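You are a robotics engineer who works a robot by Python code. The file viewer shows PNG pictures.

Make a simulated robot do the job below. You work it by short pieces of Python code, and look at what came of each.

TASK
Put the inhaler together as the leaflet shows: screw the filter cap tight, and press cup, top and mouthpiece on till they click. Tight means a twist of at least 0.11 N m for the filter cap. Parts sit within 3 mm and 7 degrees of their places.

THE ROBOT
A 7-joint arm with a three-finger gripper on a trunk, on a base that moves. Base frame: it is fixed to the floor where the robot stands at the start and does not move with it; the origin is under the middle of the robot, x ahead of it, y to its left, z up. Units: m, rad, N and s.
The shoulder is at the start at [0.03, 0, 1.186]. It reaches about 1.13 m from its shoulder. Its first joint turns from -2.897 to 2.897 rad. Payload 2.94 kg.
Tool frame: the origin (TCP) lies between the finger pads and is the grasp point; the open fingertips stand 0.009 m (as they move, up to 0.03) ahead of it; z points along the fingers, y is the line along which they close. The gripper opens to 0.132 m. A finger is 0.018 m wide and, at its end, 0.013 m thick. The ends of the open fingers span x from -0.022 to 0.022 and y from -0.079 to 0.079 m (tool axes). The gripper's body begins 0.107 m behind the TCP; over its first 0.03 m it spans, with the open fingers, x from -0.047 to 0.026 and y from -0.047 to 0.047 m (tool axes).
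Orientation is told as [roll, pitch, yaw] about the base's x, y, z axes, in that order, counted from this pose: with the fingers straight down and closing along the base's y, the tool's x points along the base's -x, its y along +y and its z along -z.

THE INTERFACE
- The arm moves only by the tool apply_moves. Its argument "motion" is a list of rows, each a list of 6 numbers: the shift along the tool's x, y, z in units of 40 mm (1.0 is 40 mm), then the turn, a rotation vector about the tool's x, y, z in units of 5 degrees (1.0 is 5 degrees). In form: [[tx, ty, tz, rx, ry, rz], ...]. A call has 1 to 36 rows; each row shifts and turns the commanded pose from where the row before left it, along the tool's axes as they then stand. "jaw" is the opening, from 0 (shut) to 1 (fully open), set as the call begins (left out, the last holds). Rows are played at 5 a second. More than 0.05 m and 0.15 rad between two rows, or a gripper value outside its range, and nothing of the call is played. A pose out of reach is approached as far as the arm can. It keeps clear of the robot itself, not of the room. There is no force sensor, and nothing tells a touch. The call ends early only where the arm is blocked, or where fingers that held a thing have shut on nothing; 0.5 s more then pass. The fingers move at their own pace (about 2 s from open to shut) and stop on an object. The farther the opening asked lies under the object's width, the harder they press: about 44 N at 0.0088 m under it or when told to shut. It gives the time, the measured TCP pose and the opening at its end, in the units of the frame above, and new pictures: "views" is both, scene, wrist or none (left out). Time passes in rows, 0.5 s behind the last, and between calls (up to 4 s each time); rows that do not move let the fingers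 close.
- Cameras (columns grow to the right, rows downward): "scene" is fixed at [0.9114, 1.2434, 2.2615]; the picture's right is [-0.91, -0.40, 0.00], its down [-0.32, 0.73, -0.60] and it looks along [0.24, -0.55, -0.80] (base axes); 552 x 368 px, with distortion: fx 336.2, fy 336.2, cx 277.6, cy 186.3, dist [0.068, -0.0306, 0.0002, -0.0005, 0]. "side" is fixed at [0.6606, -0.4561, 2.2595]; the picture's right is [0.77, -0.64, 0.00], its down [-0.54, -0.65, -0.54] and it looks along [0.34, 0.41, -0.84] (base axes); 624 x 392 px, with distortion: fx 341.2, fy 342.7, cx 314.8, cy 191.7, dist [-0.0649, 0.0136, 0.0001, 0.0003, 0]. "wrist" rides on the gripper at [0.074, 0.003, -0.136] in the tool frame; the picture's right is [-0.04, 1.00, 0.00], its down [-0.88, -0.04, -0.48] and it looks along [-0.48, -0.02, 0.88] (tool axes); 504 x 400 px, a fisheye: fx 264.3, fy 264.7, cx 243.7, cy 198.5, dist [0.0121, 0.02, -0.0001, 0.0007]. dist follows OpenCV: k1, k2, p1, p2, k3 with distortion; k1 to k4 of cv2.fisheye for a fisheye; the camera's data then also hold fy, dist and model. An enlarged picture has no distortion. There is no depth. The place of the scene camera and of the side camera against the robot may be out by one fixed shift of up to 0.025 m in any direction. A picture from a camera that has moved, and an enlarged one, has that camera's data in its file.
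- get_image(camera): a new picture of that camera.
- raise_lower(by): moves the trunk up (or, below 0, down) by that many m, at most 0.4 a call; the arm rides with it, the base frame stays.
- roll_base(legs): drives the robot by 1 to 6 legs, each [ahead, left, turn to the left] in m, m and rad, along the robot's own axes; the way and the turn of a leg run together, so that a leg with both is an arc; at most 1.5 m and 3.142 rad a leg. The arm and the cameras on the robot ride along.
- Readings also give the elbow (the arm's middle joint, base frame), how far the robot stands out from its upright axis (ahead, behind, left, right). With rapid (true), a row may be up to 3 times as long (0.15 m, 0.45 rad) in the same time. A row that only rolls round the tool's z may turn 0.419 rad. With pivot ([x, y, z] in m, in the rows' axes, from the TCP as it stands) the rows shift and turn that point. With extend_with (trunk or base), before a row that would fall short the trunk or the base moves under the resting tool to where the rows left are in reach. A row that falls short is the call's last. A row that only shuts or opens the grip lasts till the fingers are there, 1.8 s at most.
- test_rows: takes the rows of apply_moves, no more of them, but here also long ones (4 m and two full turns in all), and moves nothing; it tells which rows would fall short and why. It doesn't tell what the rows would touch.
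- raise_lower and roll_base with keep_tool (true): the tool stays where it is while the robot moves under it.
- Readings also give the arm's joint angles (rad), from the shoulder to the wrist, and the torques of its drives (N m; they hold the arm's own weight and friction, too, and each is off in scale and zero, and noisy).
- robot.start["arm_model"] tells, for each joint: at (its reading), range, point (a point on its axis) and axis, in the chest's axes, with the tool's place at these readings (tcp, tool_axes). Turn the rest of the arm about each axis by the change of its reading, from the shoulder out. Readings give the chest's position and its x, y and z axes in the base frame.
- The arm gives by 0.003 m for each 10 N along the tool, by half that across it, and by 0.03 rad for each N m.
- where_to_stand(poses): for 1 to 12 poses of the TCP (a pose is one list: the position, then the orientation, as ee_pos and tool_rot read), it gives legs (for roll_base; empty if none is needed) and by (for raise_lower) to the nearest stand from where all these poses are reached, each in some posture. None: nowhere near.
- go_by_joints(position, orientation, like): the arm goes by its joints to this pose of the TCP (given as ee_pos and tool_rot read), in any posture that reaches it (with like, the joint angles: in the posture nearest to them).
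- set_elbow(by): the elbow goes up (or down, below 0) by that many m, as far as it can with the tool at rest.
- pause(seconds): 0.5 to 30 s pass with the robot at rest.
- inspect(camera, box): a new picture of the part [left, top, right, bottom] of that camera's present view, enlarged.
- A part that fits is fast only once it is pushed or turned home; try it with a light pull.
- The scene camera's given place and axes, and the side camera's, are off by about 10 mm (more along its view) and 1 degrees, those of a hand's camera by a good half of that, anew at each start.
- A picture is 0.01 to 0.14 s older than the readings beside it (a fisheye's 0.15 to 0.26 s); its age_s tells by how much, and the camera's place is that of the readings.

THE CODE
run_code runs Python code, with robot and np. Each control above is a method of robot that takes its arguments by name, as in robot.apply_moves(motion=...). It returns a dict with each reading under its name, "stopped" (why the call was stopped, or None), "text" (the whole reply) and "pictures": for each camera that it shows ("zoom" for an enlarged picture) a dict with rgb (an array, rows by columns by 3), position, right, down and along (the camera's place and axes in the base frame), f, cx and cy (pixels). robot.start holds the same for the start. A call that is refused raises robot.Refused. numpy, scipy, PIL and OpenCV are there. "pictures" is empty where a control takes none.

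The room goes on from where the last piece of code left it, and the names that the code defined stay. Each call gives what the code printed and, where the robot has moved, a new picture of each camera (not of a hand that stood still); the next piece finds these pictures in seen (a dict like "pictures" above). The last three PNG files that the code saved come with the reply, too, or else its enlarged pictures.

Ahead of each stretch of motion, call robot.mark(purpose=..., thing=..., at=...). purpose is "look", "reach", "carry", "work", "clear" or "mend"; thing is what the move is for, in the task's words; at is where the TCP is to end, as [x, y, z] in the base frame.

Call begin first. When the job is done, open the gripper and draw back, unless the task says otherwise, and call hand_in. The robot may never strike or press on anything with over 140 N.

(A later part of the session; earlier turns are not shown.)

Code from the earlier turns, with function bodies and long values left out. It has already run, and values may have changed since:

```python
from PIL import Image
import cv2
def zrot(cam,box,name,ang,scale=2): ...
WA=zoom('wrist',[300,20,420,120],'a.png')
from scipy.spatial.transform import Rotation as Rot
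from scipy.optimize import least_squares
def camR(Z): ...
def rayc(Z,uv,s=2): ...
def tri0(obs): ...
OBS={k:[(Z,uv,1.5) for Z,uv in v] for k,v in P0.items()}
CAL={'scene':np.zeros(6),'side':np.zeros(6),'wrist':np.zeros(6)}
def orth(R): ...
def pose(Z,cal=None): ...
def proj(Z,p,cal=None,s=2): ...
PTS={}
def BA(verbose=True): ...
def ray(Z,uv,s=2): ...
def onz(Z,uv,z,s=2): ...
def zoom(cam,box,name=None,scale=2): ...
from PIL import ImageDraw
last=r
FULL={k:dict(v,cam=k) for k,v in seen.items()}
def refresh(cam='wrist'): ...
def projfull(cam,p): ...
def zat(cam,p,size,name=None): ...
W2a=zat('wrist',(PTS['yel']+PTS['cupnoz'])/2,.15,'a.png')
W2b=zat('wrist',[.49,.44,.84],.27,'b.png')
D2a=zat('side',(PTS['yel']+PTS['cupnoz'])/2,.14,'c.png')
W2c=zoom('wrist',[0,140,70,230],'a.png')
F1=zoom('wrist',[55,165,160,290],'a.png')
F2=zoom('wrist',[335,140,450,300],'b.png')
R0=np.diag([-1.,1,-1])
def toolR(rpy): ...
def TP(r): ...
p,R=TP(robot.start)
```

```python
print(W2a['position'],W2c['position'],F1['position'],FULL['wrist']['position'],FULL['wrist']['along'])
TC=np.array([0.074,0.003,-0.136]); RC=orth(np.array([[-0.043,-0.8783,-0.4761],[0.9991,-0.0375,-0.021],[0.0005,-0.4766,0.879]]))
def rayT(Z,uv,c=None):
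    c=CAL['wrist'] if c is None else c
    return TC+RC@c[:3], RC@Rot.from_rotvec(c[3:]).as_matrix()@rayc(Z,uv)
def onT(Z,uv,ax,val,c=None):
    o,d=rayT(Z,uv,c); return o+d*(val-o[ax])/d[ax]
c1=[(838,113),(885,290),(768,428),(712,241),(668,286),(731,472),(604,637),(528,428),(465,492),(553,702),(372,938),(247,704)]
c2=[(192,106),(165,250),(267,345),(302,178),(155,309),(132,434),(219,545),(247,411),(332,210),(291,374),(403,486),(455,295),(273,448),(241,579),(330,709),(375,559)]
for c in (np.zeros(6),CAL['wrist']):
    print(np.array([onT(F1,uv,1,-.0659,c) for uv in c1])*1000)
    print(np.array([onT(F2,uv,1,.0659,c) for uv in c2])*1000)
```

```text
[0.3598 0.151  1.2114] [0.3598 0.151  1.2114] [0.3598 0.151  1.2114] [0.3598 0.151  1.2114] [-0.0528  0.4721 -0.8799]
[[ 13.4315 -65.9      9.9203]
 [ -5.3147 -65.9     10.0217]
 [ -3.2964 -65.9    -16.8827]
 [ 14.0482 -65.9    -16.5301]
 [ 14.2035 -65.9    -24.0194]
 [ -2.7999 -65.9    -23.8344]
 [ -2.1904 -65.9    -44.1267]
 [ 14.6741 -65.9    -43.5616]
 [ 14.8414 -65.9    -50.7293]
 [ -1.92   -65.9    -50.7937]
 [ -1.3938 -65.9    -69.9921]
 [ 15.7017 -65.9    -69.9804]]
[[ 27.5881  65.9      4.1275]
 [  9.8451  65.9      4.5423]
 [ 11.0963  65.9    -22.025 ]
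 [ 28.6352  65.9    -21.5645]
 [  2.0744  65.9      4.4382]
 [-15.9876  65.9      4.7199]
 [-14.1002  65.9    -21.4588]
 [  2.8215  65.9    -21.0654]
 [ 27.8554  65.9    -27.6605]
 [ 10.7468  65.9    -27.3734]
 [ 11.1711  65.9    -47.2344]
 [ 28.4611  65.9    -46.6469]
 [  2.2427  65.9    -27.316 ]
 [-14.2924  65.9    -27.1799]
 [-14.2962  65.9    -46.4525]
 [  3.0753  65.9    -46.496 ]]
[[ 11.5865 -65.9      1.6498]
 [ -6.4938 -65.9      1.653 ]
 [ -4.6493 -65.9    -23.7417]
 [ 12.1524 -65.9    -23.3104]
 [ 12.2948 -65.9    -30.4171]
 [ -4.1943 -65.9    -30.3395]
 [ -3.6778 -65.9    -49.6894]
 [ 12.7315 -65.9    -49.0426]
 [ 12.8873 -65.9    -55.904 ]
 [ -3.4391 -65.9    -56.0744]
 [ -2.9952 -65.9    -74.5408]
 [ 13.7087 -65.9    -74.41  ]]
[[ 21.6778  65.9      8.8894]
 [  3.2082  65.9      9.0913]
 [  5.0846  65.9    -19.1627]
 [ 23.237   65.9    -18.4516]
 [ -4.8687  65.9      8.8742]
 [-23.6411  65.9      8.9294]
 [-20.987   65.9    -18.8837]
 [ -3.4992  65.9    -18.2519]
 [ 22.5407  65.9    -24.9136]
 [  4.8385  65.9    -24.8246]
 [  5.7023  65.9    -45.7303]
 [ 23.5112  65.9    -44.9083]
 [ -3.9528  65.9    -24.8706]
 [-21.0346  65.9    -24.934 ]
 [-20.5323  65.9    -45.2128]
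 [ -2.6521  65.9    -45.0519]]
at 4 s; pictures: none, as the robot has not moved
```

```python
import scipy.sparse as sp
VN={}  # per-view nuisance
def vkey(Z): return tuple(np.round(Z['position'],4))+tuple(np.round(Z['along'],4))
K0=vkey(WA)
def pose(Z,cal=None):
    cal=cal or CAL
    c=cal[Z['cam']]
    if 'R0' not in Z: Z['R0']=orth(camR(Z))
    if 'key' not in Z: Z['key']=vkey(Z)
    R=Z['R0']; o=Z['position']+R@c[:3]; R=R@Rot.from_rotvec(c[3:]).as_matrix()
    n=cal.get(Z['key'])
    if n is not None: o=o+n[:3]; R=Rot.from_rotvec(n[3:]).as_matrix()@R
    return o,R
def projT(Z,p,c=None,s=2):
    c=CAL['wrist'] if c is None else c
    q=(np.asarray(p)-(TC+RC@c[:3]))@(RC@Rot.from_rotvec(c[3:]).as_matrix())
    return np.stack([(q[...,0]/q[...,2]*Z['f']+Z['cx']+.5)*s-.5,(q[...,1]/q[...,2]*Z['f']+Z['cy']+.5)*s-.5],-1)
PAD=np.array([.009,-.018,-.025,-.045,-.052,-.07, .009,.0085,.0085,.0085,.0085,.0085, .0127,0.])
def padres(g,c):
    z=g[:6];w=g[6:12];off=g[12];y=.0659+g[13]
    lv=[(0,1),(0,-1),(1,-1),(1,1),(2,1),(2,-1),(3,-1),(3,1),(4,1),(4,-1),(5,-1),(5,1)]
    A=np.array([[s*w[l],-y,z[l]] for l,s in lv])
    B=np.array([[o*off+s*w[l],y,z[l]] for (l,s),o in zip(lv[:4]*2+lv[4:8]*2,[1]*4+[-1]*4+[1]*4+[-1]*4)])
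    return np.concatenate([((projT(F1,A,c)-c1)/4).ravel(),((projT(F2,B,c)-c2)/4).ravel(),[(z[0]-.009)/.0007,g[13]/.0005]])
SIGV=np.array([.0005]*3+[.001]*3)
def BA(verbose=True,show=None):
    names=list(OBS)
    keys=sorted({vkey(o[0]) for n in names for o in OBS[n] if o[0]['cam']=='wrist'})
    cn=['scene','side','wrist']+keys; nc=6*len(cn)
    x0=np.concatenate([CAL.get(k,np.zeros(6)) for k in cn]+[PAD]+[PTS[n] if n in PTS else tri0([(o[0],o[1]) for o in OBS[n]])[0] for n in names])
    sg=np.concatenate([[.016]*3+[.012]*3]*2+[[.004]*3+[.007]*3]+[([.002,.002,.0007,.001,.001,.003] if k==K0 else SIGV) for k in keys])
    def f(x):
        cal=dict(zip(cn,x[:nc].reshape(-1,6))); P=dict(zip(names,x[nc+14:].reshape(-1,3)))
        r=[x[:nc]/sg,padres(x[nc:nc+14],cal['wrist'])]
        for n in names:
            for Z,uv,s in OBS[n]: r.append((proj(Z,P[n],cal)-uv)/s)
        zs=np.array([P[n][2] for n in ('tc1','tc2','tc3','tc4')]); r.append((zs-zs.mean())/.0005)
        return np.concatenate(r)
    S=least_squares(f,x0,x_scale=0.01,max_nfev=8); x=S.x
    CAL.update(dict(zip(cn,x[:nc].reshape(-1,6)))); PAD[:]=x[nc:nc+14]; PTS.update(dict(zip(names,x[nc+14:].reshape(-1,3))))
    sd=np.sqrt(np.diag(np.linalg.inv(S.jac.T@S.jac)))
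    if verbose:
        for k in cn: print(k if isinstance(k,str) else np.array(k[:3]),CAL[k])
        print('cost',S.cost,'pad',PAD, 'sd wrist',sd[12:18])
        for i,n in enumerate(names):
            if show is None or n in show: print(n,PTS[n],sd[nc+14+3*i:nc+17+3*i],[np.round(proj(Z,PTS[n])-uv,1).tolist() for Z,uv,s in OBS[n]])
BA()
```

```text
scene [-0.0167  0.0116  0.0253  0.005   0.0098 -0.0095]
side [ 0.0126 -0.0087  0.0123  0.0005  0.0086 -0.0071]
wrist [ 0.0015  0.0048  0.0053  0.0041 -0.0136 -0.0076]
[0.3598 0.151  1.2114] [-0.0001  0.0001  0.0002  0.0007  0.0003 -0.0005]
[0.4227 0.0511 1.2121] [ 0.0013 -0.0017 -0.0002 -0.0004 -0.0006  0.0046]
cost 41.616898953202956 pad [ 0.0089 -0.0164 -0.023  -0.0424 -0.0492 -0.068   0.0089  0.0087  0.0084  0.0087  0.0084  0.0086  0.0127  0.    ] sd wrist [0.0003 0.0005 0.0013 0.002  0.0018 0.001 ]
yel [0.3848 0.2272 0.8246] [0.0007 0.0011 0.0035] [[0.5, -0.0], [-0.6, 0.3], [0.1, 0.6], [-0.1, -0.1]]
cupnoz [0.4637 0.1914 0.8475] [0.001  0.001  0.0033] [[0.0, -0.2], [-0.2, -0.8], [0.8, -0.9], [0.2, -1.1]]
org [0.5587 0.3243 0.8543] [0.0016 0.0017 0.0032] [[-0.5, 0.0], [0.1, 1.0], [1.9, 1.5], [1.1, -1.3]]
pur [0.4246 0.4951 0.8323] [0.001  0.0029 0.0033] [[-0.5, -0.5], [-0.1, -0.6], [-0.9, -1.6], [-0.1, 1.9]]
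mou [0.4158 0.4282 0.8356] [0.0009 0.0024 0.0033] [[0.4, 0.5], [-0.5, 0.9], [-0.5, 0.3], [-2.8, 1.1]]
grn [0.5674 0.5495 0.85  ] [0.0018 0.0033 0.0032] [[-0.2, 0.1], [0.1, 0.6], [0.3, 0.4], [0.2, 0.4]]
sock [0.8953 0.4082 0.8935] [0.004  0.0025 0.003 ] [[-0.1, -0.0], [-0.1, 0.0]]
noz [0.8014 0.3854 0.8975] [0.0033 0.0022 0.0029] [[0.2, 0.1], [0.1, -0.2], [0.0, -0.3]]
tc1 [1.4354 0.1814 0.794 ] [0.0081 0.0033 0.0039] [[-0.3, 0.4], [0.1, 0.5]]
tc2 [1.3618 0.7694 0.7939] [0.0077 0.0055 0.0039] [[0.4, -0.1], [0.1, -1.0]]
tc3 [0.2688 0.6321 0.794 ] [0.002  0.0041 0.0039] [[0.1, 0.1], [0.2, 0.0]]
tc4 [0.3412 0.0426 0.794 ] [0.0011 0.0014 0.0039] [[0.3, -0.3], [-0.6, 1.0], [0.5, 0.6]]
lf1 [1.1029 0.6809 1.0594] [0.0057 0.0047 0.0034] [[0.7, 0.4], [1.0, -0.7]]
lf2 [0.6871 0.6221 1.0628] [0.0029 0.0041 0.0031] [[-0.5, -0.2], [-0.7, 0.3]]
tr1 [0.666  0.1384 0.8021] [0.0033 0.0026 0.0056] [[0.6, -0.0], [1.2, 0.6], [0.9, 0.0]]
at 4 s; pictures: none, as the robot has not moved
```

```python
from scipy.ndimage import map_coordinates, gaussian_filter
def circ(c,r,a,Rm=None):
    P=np.stack([r*np.cos(a),r*np.sin(a),0*a],1)
    if Rm is not None: P=P@Rm.T
    return np.asarray(c)+P
def arcang(Z,c,arc,n=48):
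    o,_=pose(Z); a0=np.arctan2(o[1]-c[1],o[0]-c[0])
    if arc=='all': return np.linspace(0,2*np.pi,n,endpoint=False)
    if arc=='near': return a0+np.radians(np.linspace(-80,80,n//2))
    if arc=='far': return a0+np.pi+np.radians(np.linspace(-80,80,n//2))
    return np.concatenate([a0+np.radians(np.linspace(l,h,max(3,int(n*(h-l)/360)))) for l,h in arc])
def edges(Z,c,r,arc,hw,Rm=None,thr=1.5):
    if 'g' not in Z: Z['g']=gaussian_filter(Z['rgb'].astype(float),(0.8,0.8,0))
    a=arcang(Z,c,arc); u=proj(Z,circ(c,r,a,Rm),s=1); t=proj(Z,circ(c,r,a+.01,Rm),s=1)-u
    t/=np.linalg.norm(t,axis=1)[:,None]; n=np.stack([t[:,1],-t[:,0]],1)
    o,R=pose(Z); sc=Z['f']/((np.asarray(c)-o)@R[:,2]); h=max(hw*sc,1.5)
    s=np.arange(-h,h+.01,.2); Q=u[:,None]+n[:,None]*s[None,:,None]
    I=np.stack([sum(map_coordinates(Z['g'][...,k],[Q[...,1]+j*t[:,1:2],Q[...,0]+j*t[:,0:1]],order=3,prefilter=False,mode='nearest') for j in(-1,0,1))/3 for k in range(3)],-1)
    G=np.linalg.norm(np.gradient(I,.2,axis=1),axis=-1); i=G.argmax(1); ok=(i>0)&(i<len(s)-1)&(G.max(1)>thr)
    return a[ok],Q[np.arange(len(a)),i][ok],n[ok],sc
def fitshape(views,xy,circles,fixr=False,hws=(.002,.0012,.0007),verbose=True):
    # circles: list of (z,r,arc[,view idx list])
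    x=np.array(list(xy)+[v for c in circles for v in c[:2]],float); xi=x.copy()
    for hw in hws:
        E=[(Z,i)+edges(Z,[x[0],x[1],x[2+2*i]],x[3+2*i],c[2],hw) for j,Z in enumerate(views) for i,c in enumerate(circles) if len(c)<4 or j in c[3]]
        def f(x): return np.concatenate([((proj(Z,circ([x[0],x[1],x[2+2*i]],x[3+2*i],a),s=1)-q)*n).sum(1)/sc*1000 for Z,i,a,q,n,sc in E if len(a)]+[(x-xi)*20])
        S=least_squares(f,x,loss='cauchy',f_scale=max(.15,hw*300),x_scale=.001); x=S.x
    out=[(x[2+2*i],x[3+2*i])+tuple(c[2:]) for i,c in enumerate(circles)]
    if verbose: print('xy',x[:2],'z,r',[(round(float(c[0]),4),round(float(c[1]),4)) for c in out],'med',np.median(abs(S.fun)).round(2))
    return x[:2],out
def overlay(Z,shapes,size=None):
    im=Image.fromarray(Z['rgb']).resize((Z['rgb'].shape[1]*2,Z['rgb'].shape[0]*2),Image.LANCZOS); d=ImageDraw.Draw(im)
    for xy,cs in shapes:
        for c in cs:
            ce=[xy[0],xy[1],c[0]]
            for p in proj(Z,circ(ce,c[1],arcang(Z,ce,c[2]))): d.ellipse([p[0]-1,p[1]-1,p[0]+1,p[1]+1],fill=(255,0,0))
    return im
def mont(ims,name,h=640):
    o=[]
    for im in ims:
        m=min(im.size); l=(im.width-m)//2; o.append(im.crop((l,0,l+m,m)).resize((h,h),Image.LANCZOS))
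    M=Image.new('RGB',(h*len(o),h))
    for i,im in enumerate(o): M.paste(im,(i*h,0))
    M.save(name)
V={}
for n,dz,sz in (('yel',.012,.05),('cupnoz',.015,.075),('org',.025,.06),('pur',.015,.065),('grn',.03,.08),('mou',.015,.06),('sock',.007,.05),('noz',.008,.04)):
    V[n]=[zat(c,PTS[n]-[0,0,dz],sz) for c in (('scene','side','wrist') if n!='sock' else ('scene','side'))]
SH={}
z=PTS['yel'][2]; SH['yel']=fitshape(V['yel'],PTS['yel'][:2],[(z-.001,.010,'far'),(z-.025,.010,'near')])
z=PTS['sock'][2]; SH['sock']=fitshape(V['sock'],PTS['sock'][:2],[(z,.016,'all'),(z-.001,.011,'all'),(z-.015,.016,'near')])
z=PTS['pur'][2]; SH['pur']=fitshape(V['pur'],PTS['pur'][:2],[(z-.001,.0205,'far'),(z-.033,.021,'near')])
for n,f in (('yel','a.png'),('sock','b.png'),('pur','c.png')): mont([overlay(Z,[SH[n]]) for Z in V[n]],f)
```

```text
xy [0.3848 0.2269] z,r [(0.8235, 0.0101), (0.8004, 0.0097)] med 0.08
xy [0.8949 0.4083] z,r [(0.8939, 0.015), (0.8927, 0.0105), (0.8793, 0.0148)] med 0.08
xy [0.4246 0.4951] z,r [(0.8299, 0.0198), (0.7985, 0.0195)] med 0.12
at 4 s; pictures: a.png, b.png, c.png
```

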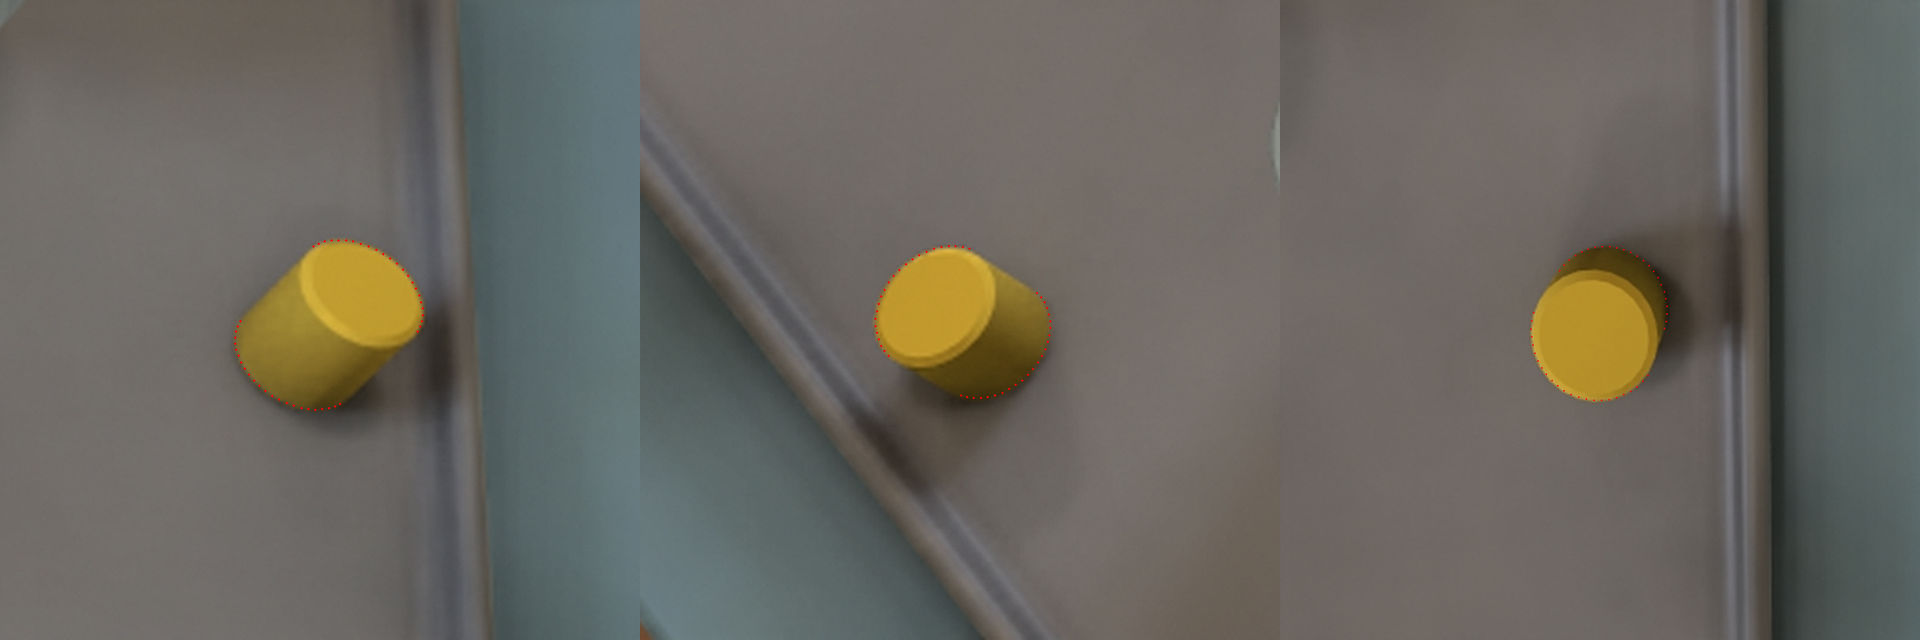

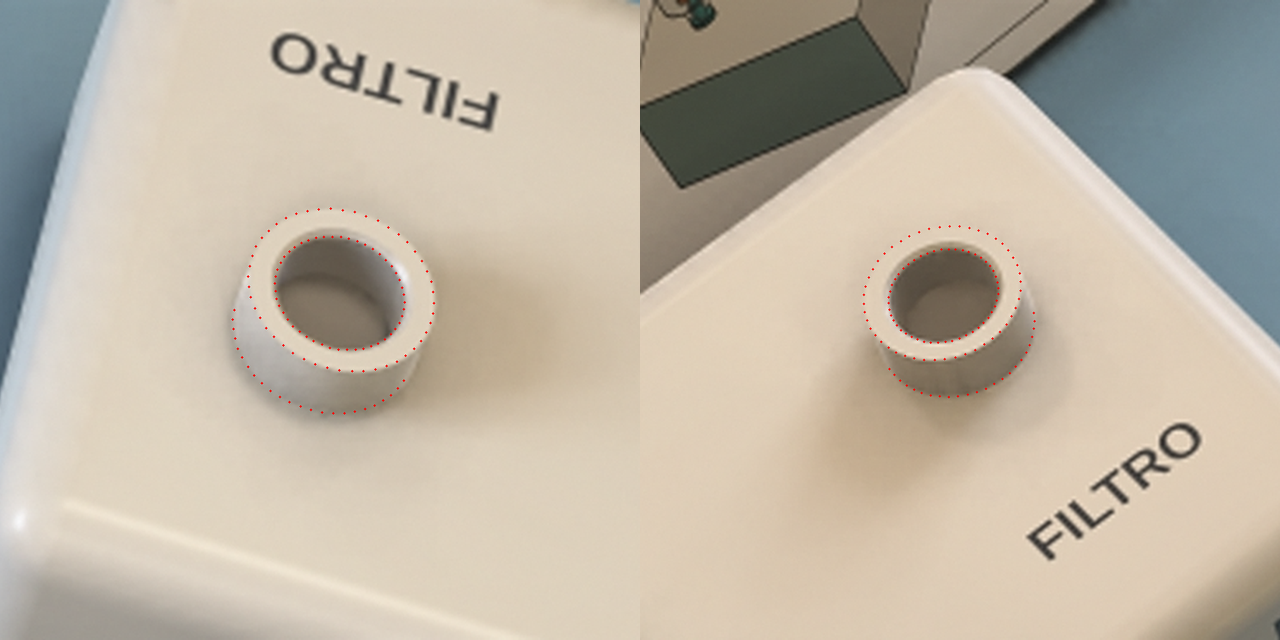

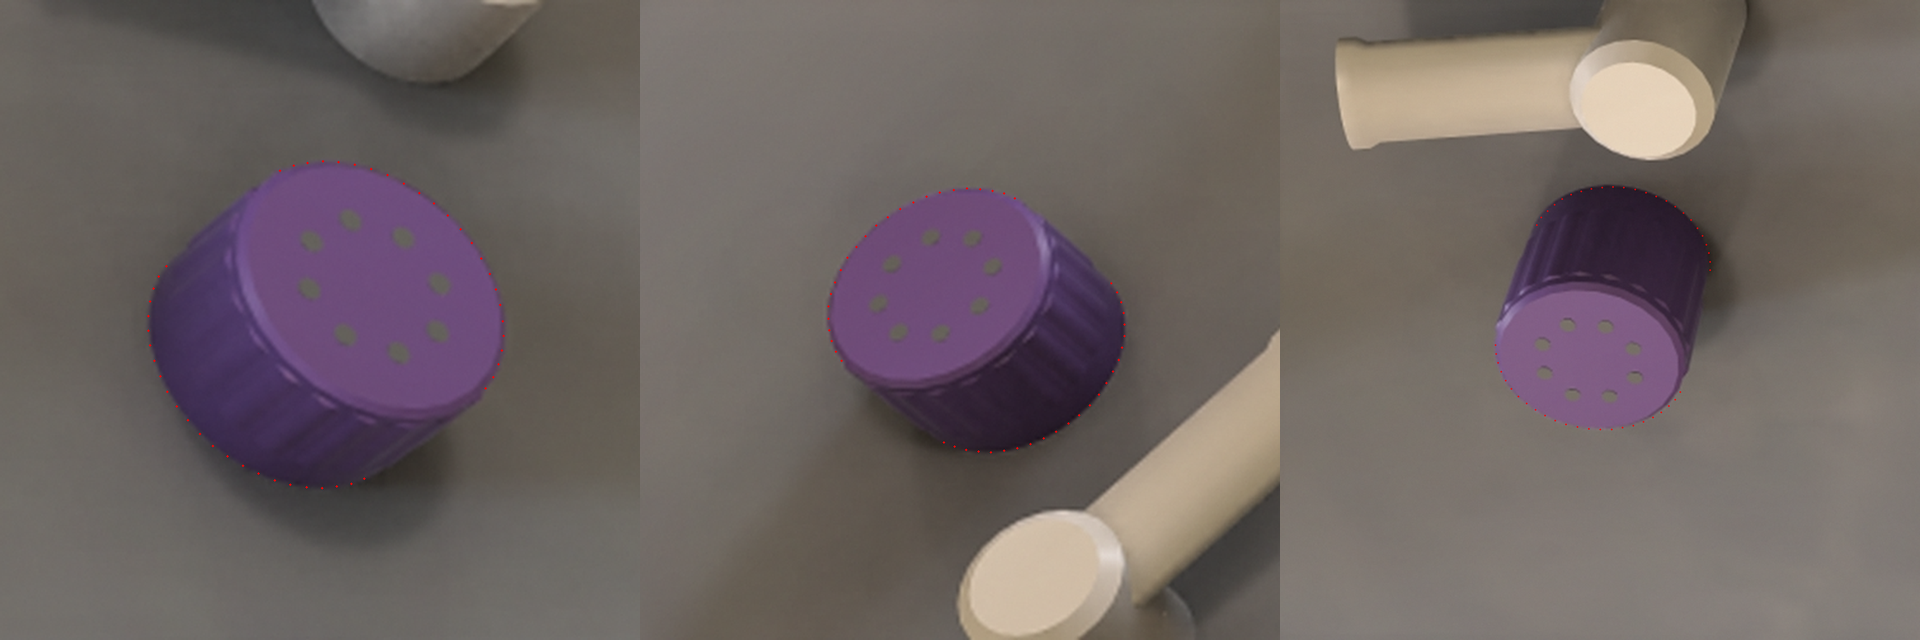

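```python
z=PTS['cupnoz'][2]; SH['cupnoz']=fitshape(V['cupnoz'],PTS['cupnoz'][:2],[(z,.0027,'all'),(z+.0095,.020,'far'),(z+.0095,.0175,'all'),(z-.027,.020,'near'),(.7985,.008,[(-50,50)],[0])])
z=PTS['org'][2]; SH['org']=fitshape(V['org'],PTS['org'][:2],[(z-.001,.006,'far'),(z-.021,.0125,[(-120,120)]),(.7985,.009,'near')])
z=PTS['grn'][2]; SH['grn']=fitshape(V['grn'],PTS['grn'][:2],[(z,.008,'all'),(z-.001,.011,'far'),(z-.016,.011,'near'),(z-.038,.025,[(-110,110)]),(.7985,.025,'near')])
for n,f in (('cupnoz','a.png'),('org','b.png'),('grn','c.png')): mont([overlay(Z,[SH[n]]) for Z in V[n]],f)
```

```text
xy [0.4636 0.1913] z,r [(0.8477, 0.0025), (0.8577, 0.0192), (0.8578, 0.0172), (0.8203, 0.0199), (0.7998, 0.0092)] med 0.09
xy [0.5585 0.3242] z,r [(0.8544, 0.006), (0.8305, 0.013), (0.7994, 0.0086)] med 0.08
xy [0.5675 0.5496] z,r [(0.8508, 0.0079), (0.8479, 0.0109), (0.8344, 0.011), (0.8126, 0.0239), (0.7983, 0.0237)] med 0.12
at 4 s; pictures: a.png, b.png, c.png
```

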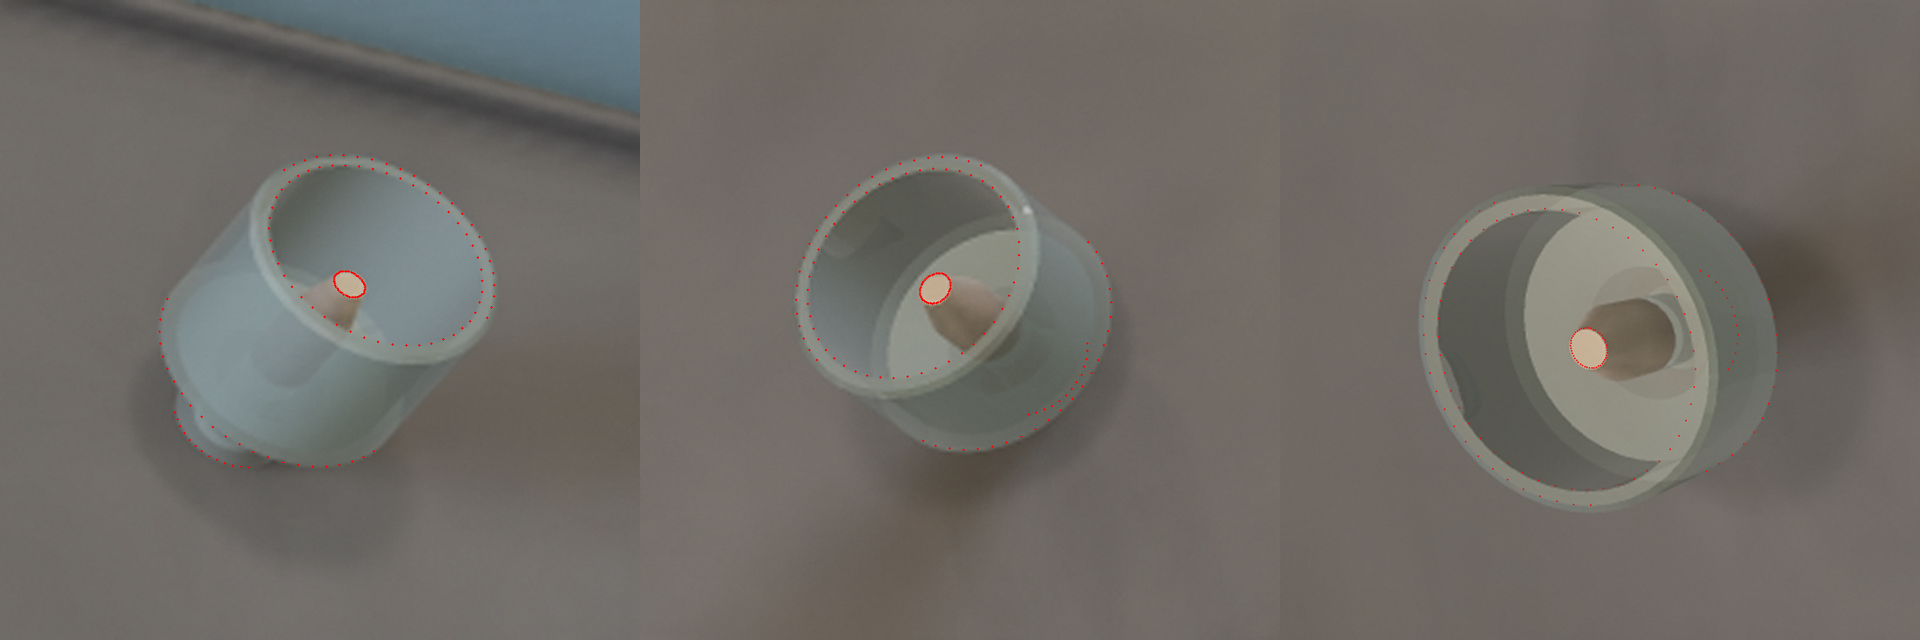

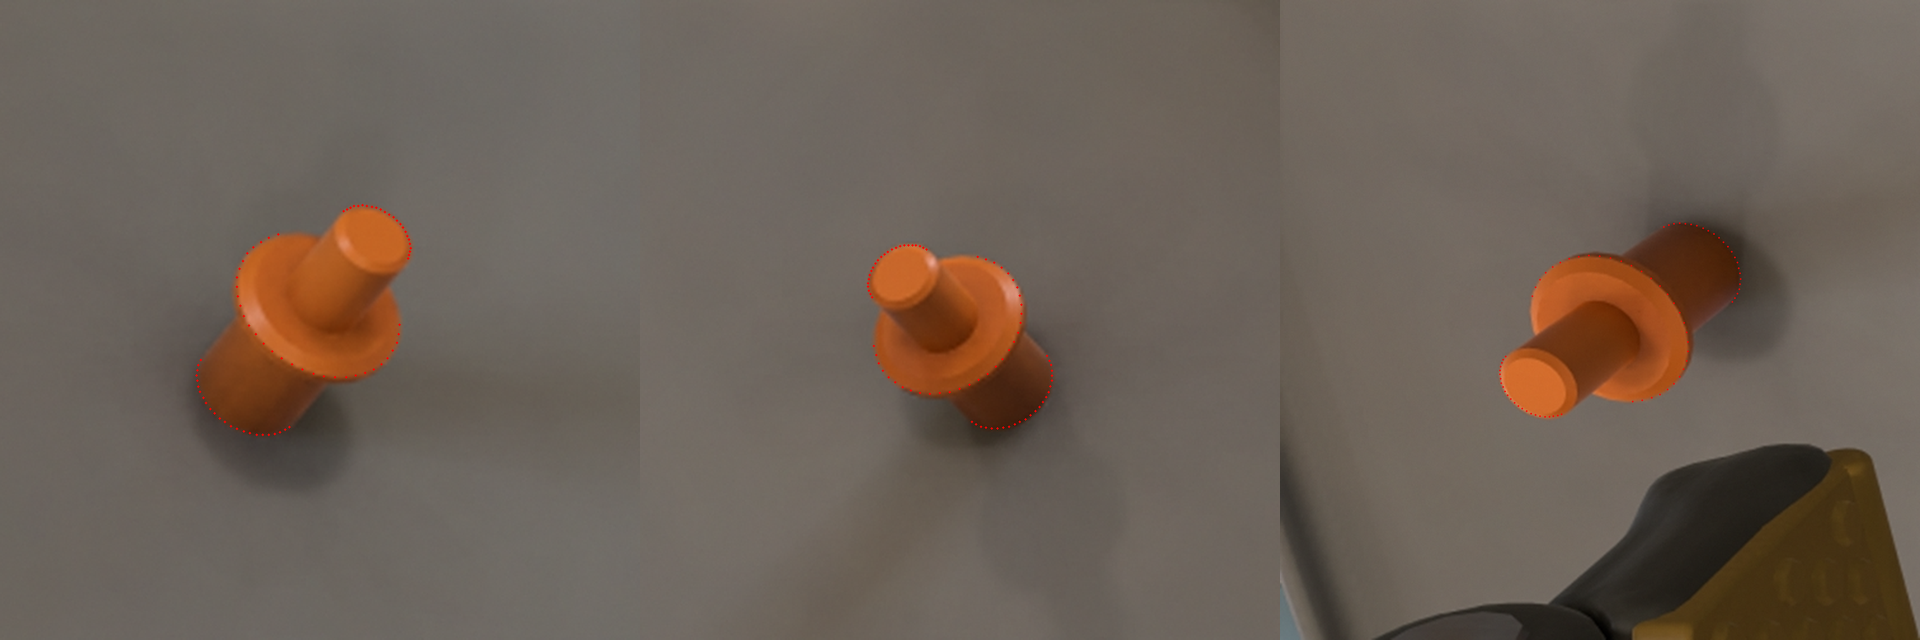

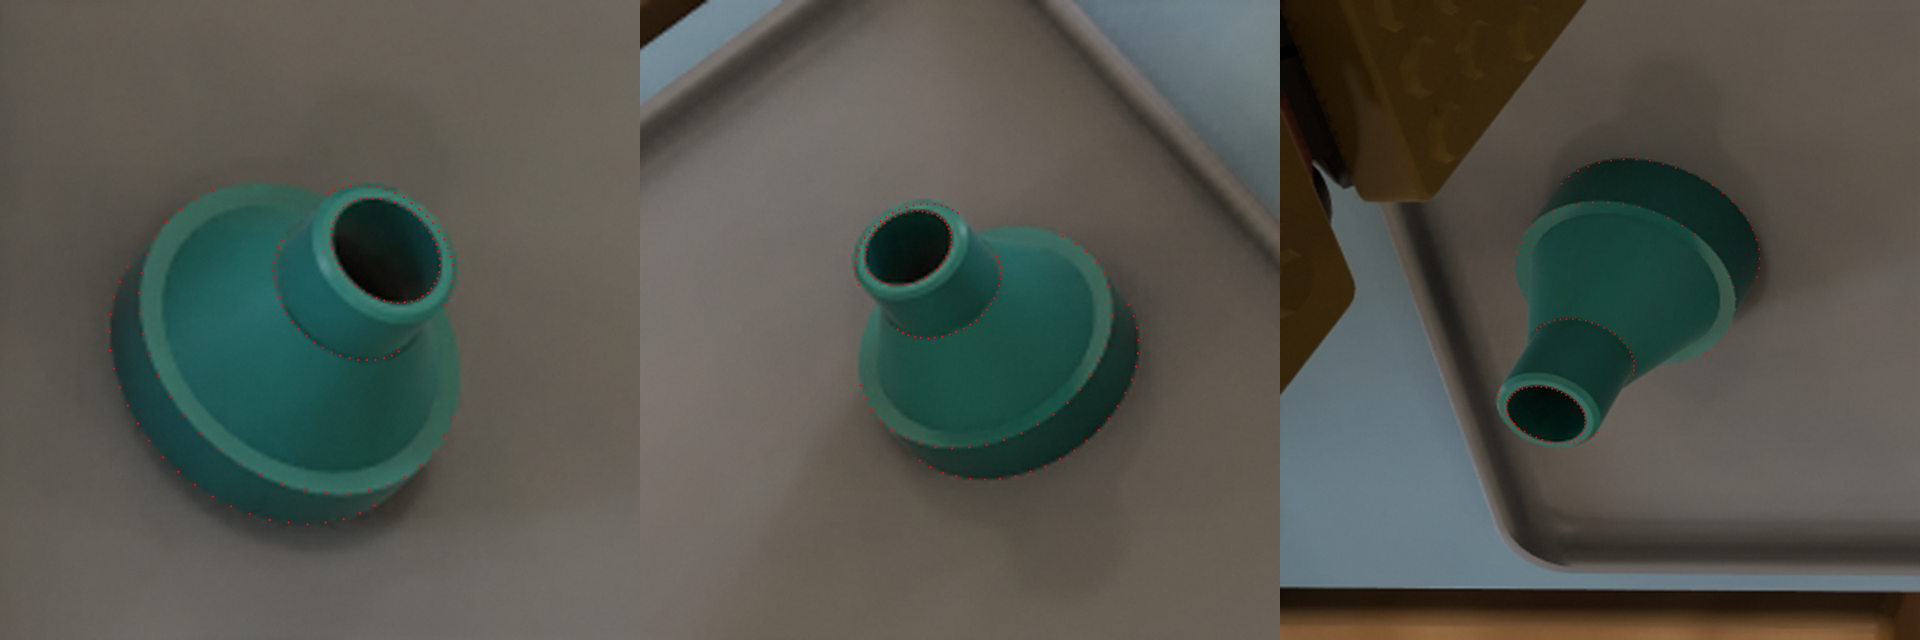

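```python
z=PTS['noz'][2]; SH['noz']=fitshape(V['noz'],PTS['noz'][:2],[(z-.001,.0045,'far'),(z-.014,.009,[(90,140),(220,270)]),(z-.018,.009,'near')])
z=PTS['mou'][2]; SH['mou']=fitshape(V['mou'],PTS['mou'][:2],[(z,.0115,'all'),(z-.003,.0145,[(60,100),(260,300)]),(.7985,.0145,[(-60,60)])])
for n,f in (('noz','a.png'),('mou','b.png')): mont([overlay(Z,[SH[n]]) for Z in V[n]],f)
```

```text
xy [0.801  0.3854] z,r [(0.8971, 0.0043), (0.8833, 0.009), (0.8797, 0.0089)] med 0.1
xy [0.4158 0.4282] z,r [(0.8368, 0.0114), (0.8328, 0.0139), (0.8011, 0.0158)] med 0.21
at 4 s; pictures: a.png, b.png
```

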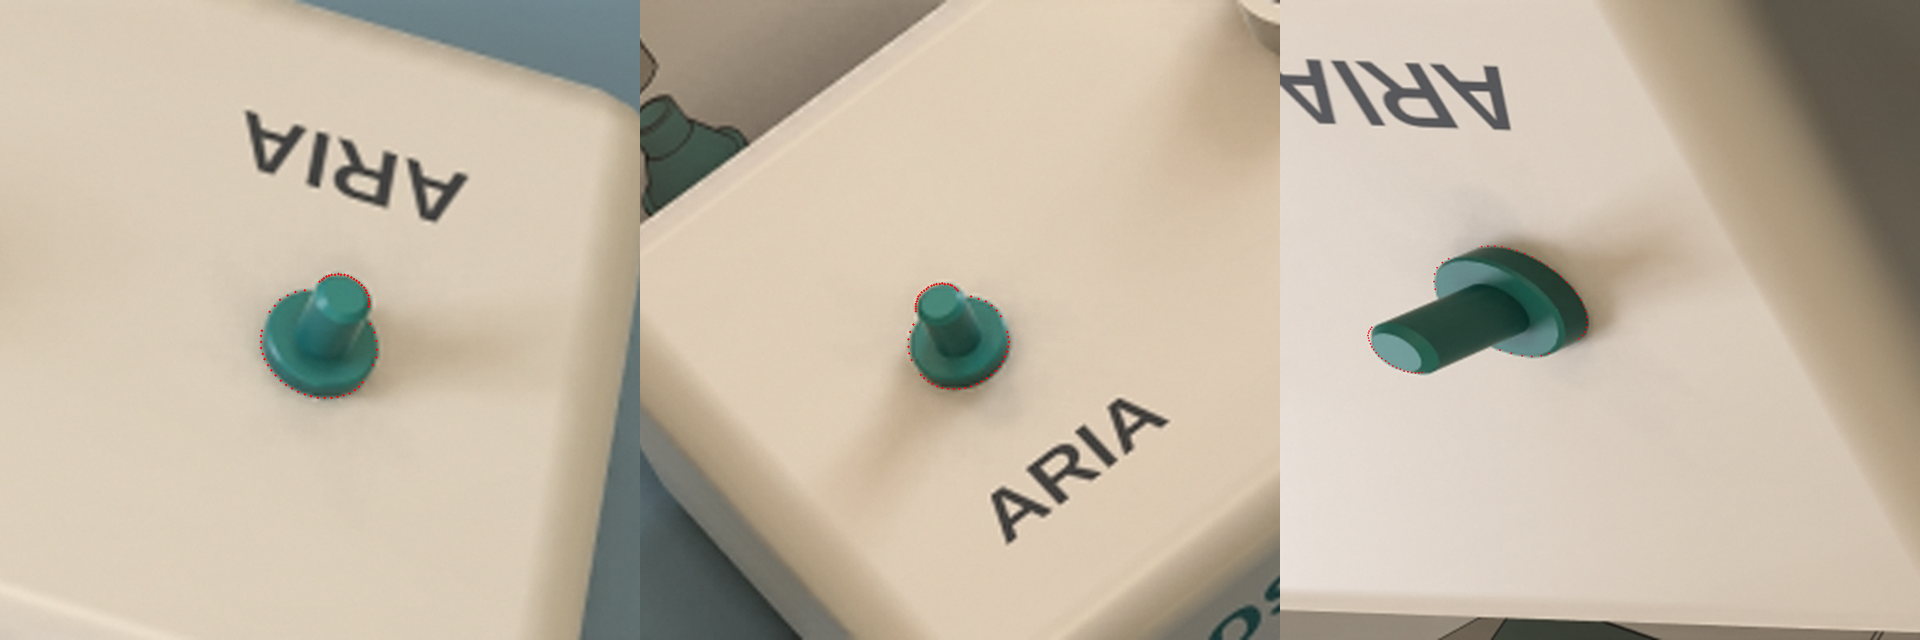

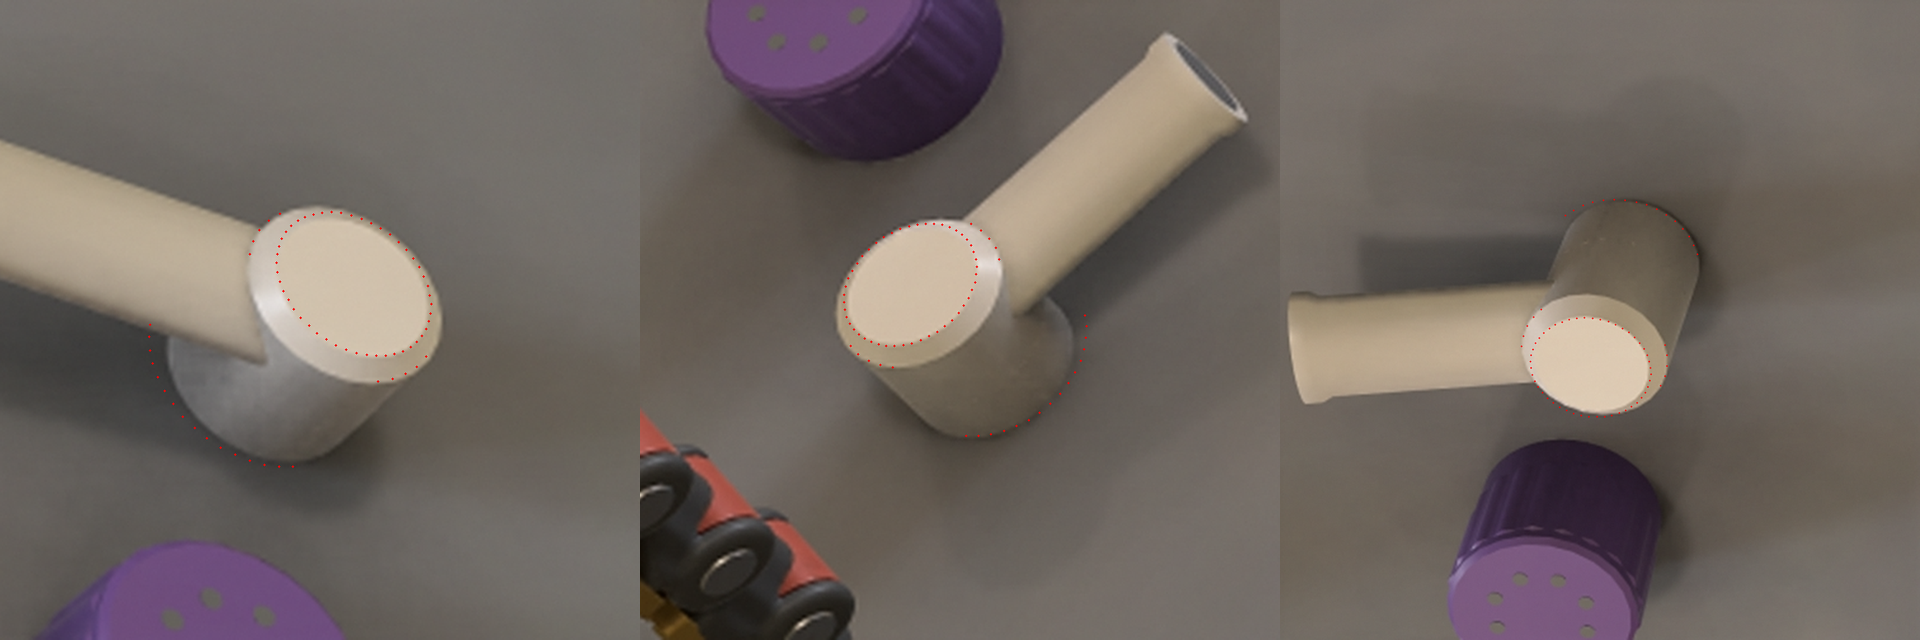

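```python
from scipy.spatial.transform import Slerp
def camTCP(Z=None):
    Z=Z or FULL['wrist']; R=orth(camR(Z))@RC.T; return Z['position']-R@TC,R
def rpy(R): return Rot.from_matrix(R@R0.T).as_euler('xyz')
def Ryaw(deg): return toolR([0,0,np.radians(deg)])
CMD=list(camTCP()); print(CMD[0],rpy(CMD[1]))
LOG=[]
def rows_for(poses):
    p,R=CMD; rows=[]
    for q,S in poses:
        rows.append([float(v) for v in np.r_[R.T@(q-p)/.04,Rot.from_matrix(R.T@S).as_rotvec()/np.radians(5)]]); p,R=q,S
    return rows
def play(poses,jaw=None,quiet=False):
    global last
    rows=rows_for(poses); kw={} if jaw is None else {'jaw':float(np.clip(jaw/.132,0,1))}
    r=robot.apply_moves(motion=rows,views='wrist',**kw); last=r
    CMD[0],CMD[1]=np.array(poses[-1][0]),poses[-1][1]
    FULL['wrist']=dict(r['pictures']['wrist'],cam='wrist')
    p,R=camTCP(); LOG.append((CMD[0].copy(),CMD[1].copy(),p,R,r))
    extra=[l for l in r['text'].split('\n') if l.split(':')[0] not in robot.start]
    if not quiet:
        print('t',r['time_s'],'cmd',CMD[0],rpy(CMD[1]),'\n cam-cmd',(p-CMD[0])*1000,Rot.from_matrix(R@CMD[1].T).as_rotvec(),'ee-cmd',(np.array(r['ee_pos'])-CMD[0])*1000,'gap',r['finger_gap'],'\n q',r['joint angles'],'tau',r['joint torques'],r['trunk travel left (down, up)'],r['stopped'],extra)
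    return r
def path(wps,Rend=None,v=.04,w=.13,acc=.012,rad=.05,rspan=(0,1),vend=None):
    P=[CMD[0]]+[np.array(q,float) for q in wps]; Rend=CMD[1] if Rend is None else Rend
    pts=[P[0]]
    for i in range(1,len(P)-1):
        a,b,c=P[i-1],P[i],P[i+1]; la,lc=np.linalg.norm(a-b),np.linalg.norm(c-b)
        A=b+(a-b)/la*min(rad,la*.5); C=b+(c-b)/lc*min(rad,lc*.5)
        pts+=[(1-t)**2*A+2*t*(1-t)*b+t*t*C for t in np.linspace(0,1,15)]
    pts=np.array(pts+[P[-1]]); s=np.r_[0,np.cumsum(np.linalg.norm(np.diff(pts,axis=0),axis=1))]; L=s[-1]
    rv=Rot.from_matrix(Rend@CMD[1].T).as_rotvec(); ang=np.linalg.norm(rv)
    for n in range(1,37):
        k=np.arange(n)+.5; m=max(1,min(v/acc,n/2)); sp_=np.minimum(1,np.minimum(k,n-k)/m); u=np.cumsum(sp_)/sp_.sum()
        ur=np.clip((u-rspan[0])/(rspan[1]-rspan[0]),0,1)
        if np.diff(np.r_[0,u]).max()*L<=v and u[0]*L<=acc and np.diff(np.r_[0,ur]).max()*ang<=w: break
    return [(np.array([np.interp(x*L,s,pts[:,j]) for j in range(3)]) if L>0 else P[-1],Rot.from_rotvec(rv*y).as_matrix()@CMD[1]) for x,y in zip(u,ur)]
def mark(purpose,thing,at): robot.mark(purpose=purpose,thing=thing,at=[round(float(x),4) for x in at])
tgt=np.r_[SH['yel'][0],0.880]
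ps=path([tgt+[0,0,.08],tgt],Ryaw(90))
print(len(ps),robot.test_rows(motion=rows_for(ps))['text'])
mark('reach','filter',np.r_[SH['yel'][0],0.845])
play(ps,jaw=.042);
```

```text
[0.3513 0.2243 1.0753] [-0.0015  0.0019  1.7292]
9 every row is in reach
t 7.3 cmd [0.3848 0.2269 0.88  ] [0.     0.     1.5708] 
 cam-cmd [0.3204 0.421  2.8833] [-0.0016  0.0006 -0.0025] ee-cmd [0.9125 1.4403 1.3   ] gap 0.0421 
 q [-0.028, 0.243, 0.632, 1.85, 0.0, 0.415, 0.188] tau [2.01, -13.17, -25.83, -3.3, 0.38, 0.35, -0.2] [-0.249, 0.291] None ["joints allow a turn about the tool's z of: [2.793, -3.142]"]
at 7 s; pictures: scene, wrist, side
```

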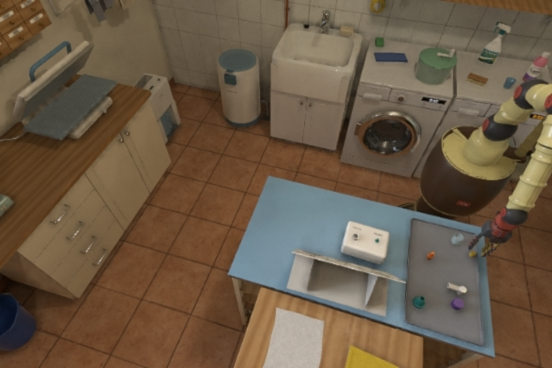

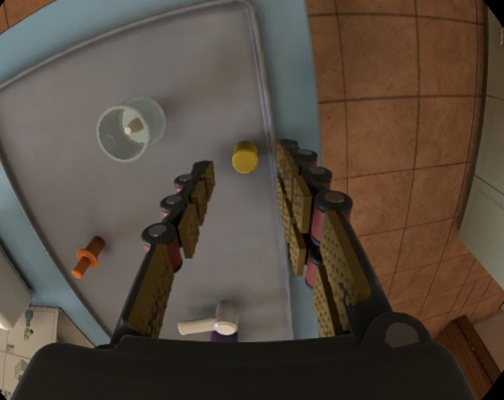

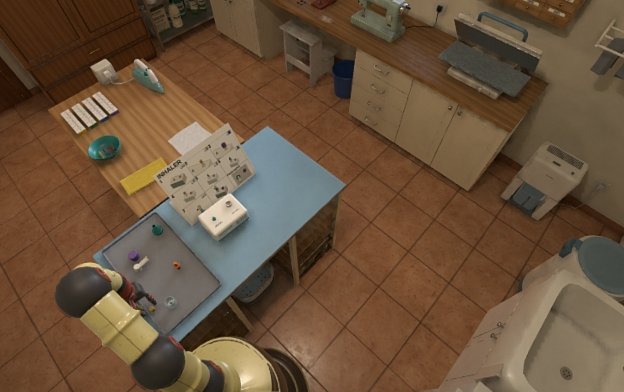

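```python
print(camTCP()[0],camTCP(seen['wrist'])[0],rpy(camTCP(seen['wrist'])[1])); refresh(); print(camTCP()[0])
print(last['text'])
W3a=zoom('wrist',[165,110,335,280],'a.png')
W3b=zoom('wrist',[60,90,260,345],'b.png')
S3=zat('scene',[.385,.227,.85],.12,'c.png')
for n in ('yel',): print(n,proj(W3a,PTS[n]))
for n in ('cupnoz','org','mou'): print(n,proj(W3b,PTS[n]))
```

```text
[0.3851 0.2273 0.8829] [0.3851 0.2273 0.8829] [0.0006 0.0016 1.5683]
[0.3851 0.2273 0.8829]
time_s: 7.3
ee_pos: [0.3857, 0.2283, 0.8813]
tool_rot: [-0.003, -0.001, 1.569]
finger_gap: 0.0421
joint angles: [-0.028, 0.243, 0.632, 1.85, 0.0, 0.415, 0.188]
joint torques: [2.01, -13.17, -25.83, -3.3, 0.38, 0.35, -0.2]
elbow: [0.4248, 0.0214, 1.5114]
joints allow a turn about the tool's z of: [2.793, -3.142]
trunk travel left (down, up): [-0.249, 0.291]
robot x, y, heading: [0.4739, -0.2543, 1.728]
stands out: [0.544, 0.276, 0.282, 0.27]
chest position: [0.4741, -0.2521, 1.185]
chest axes: [[-0.1568, 0.9876, -0.0042], [-0.9876, -0.1568, -0.001], [-0.0017, 0.004, 1.0]]
yel [479.2595 297.7092]
cupnoz [469.6215 176.0569]
org [254.8298 676.4646]
mou [792.689  839.7675]
at 7 s; pictures: a.png, b.png, c.png
```

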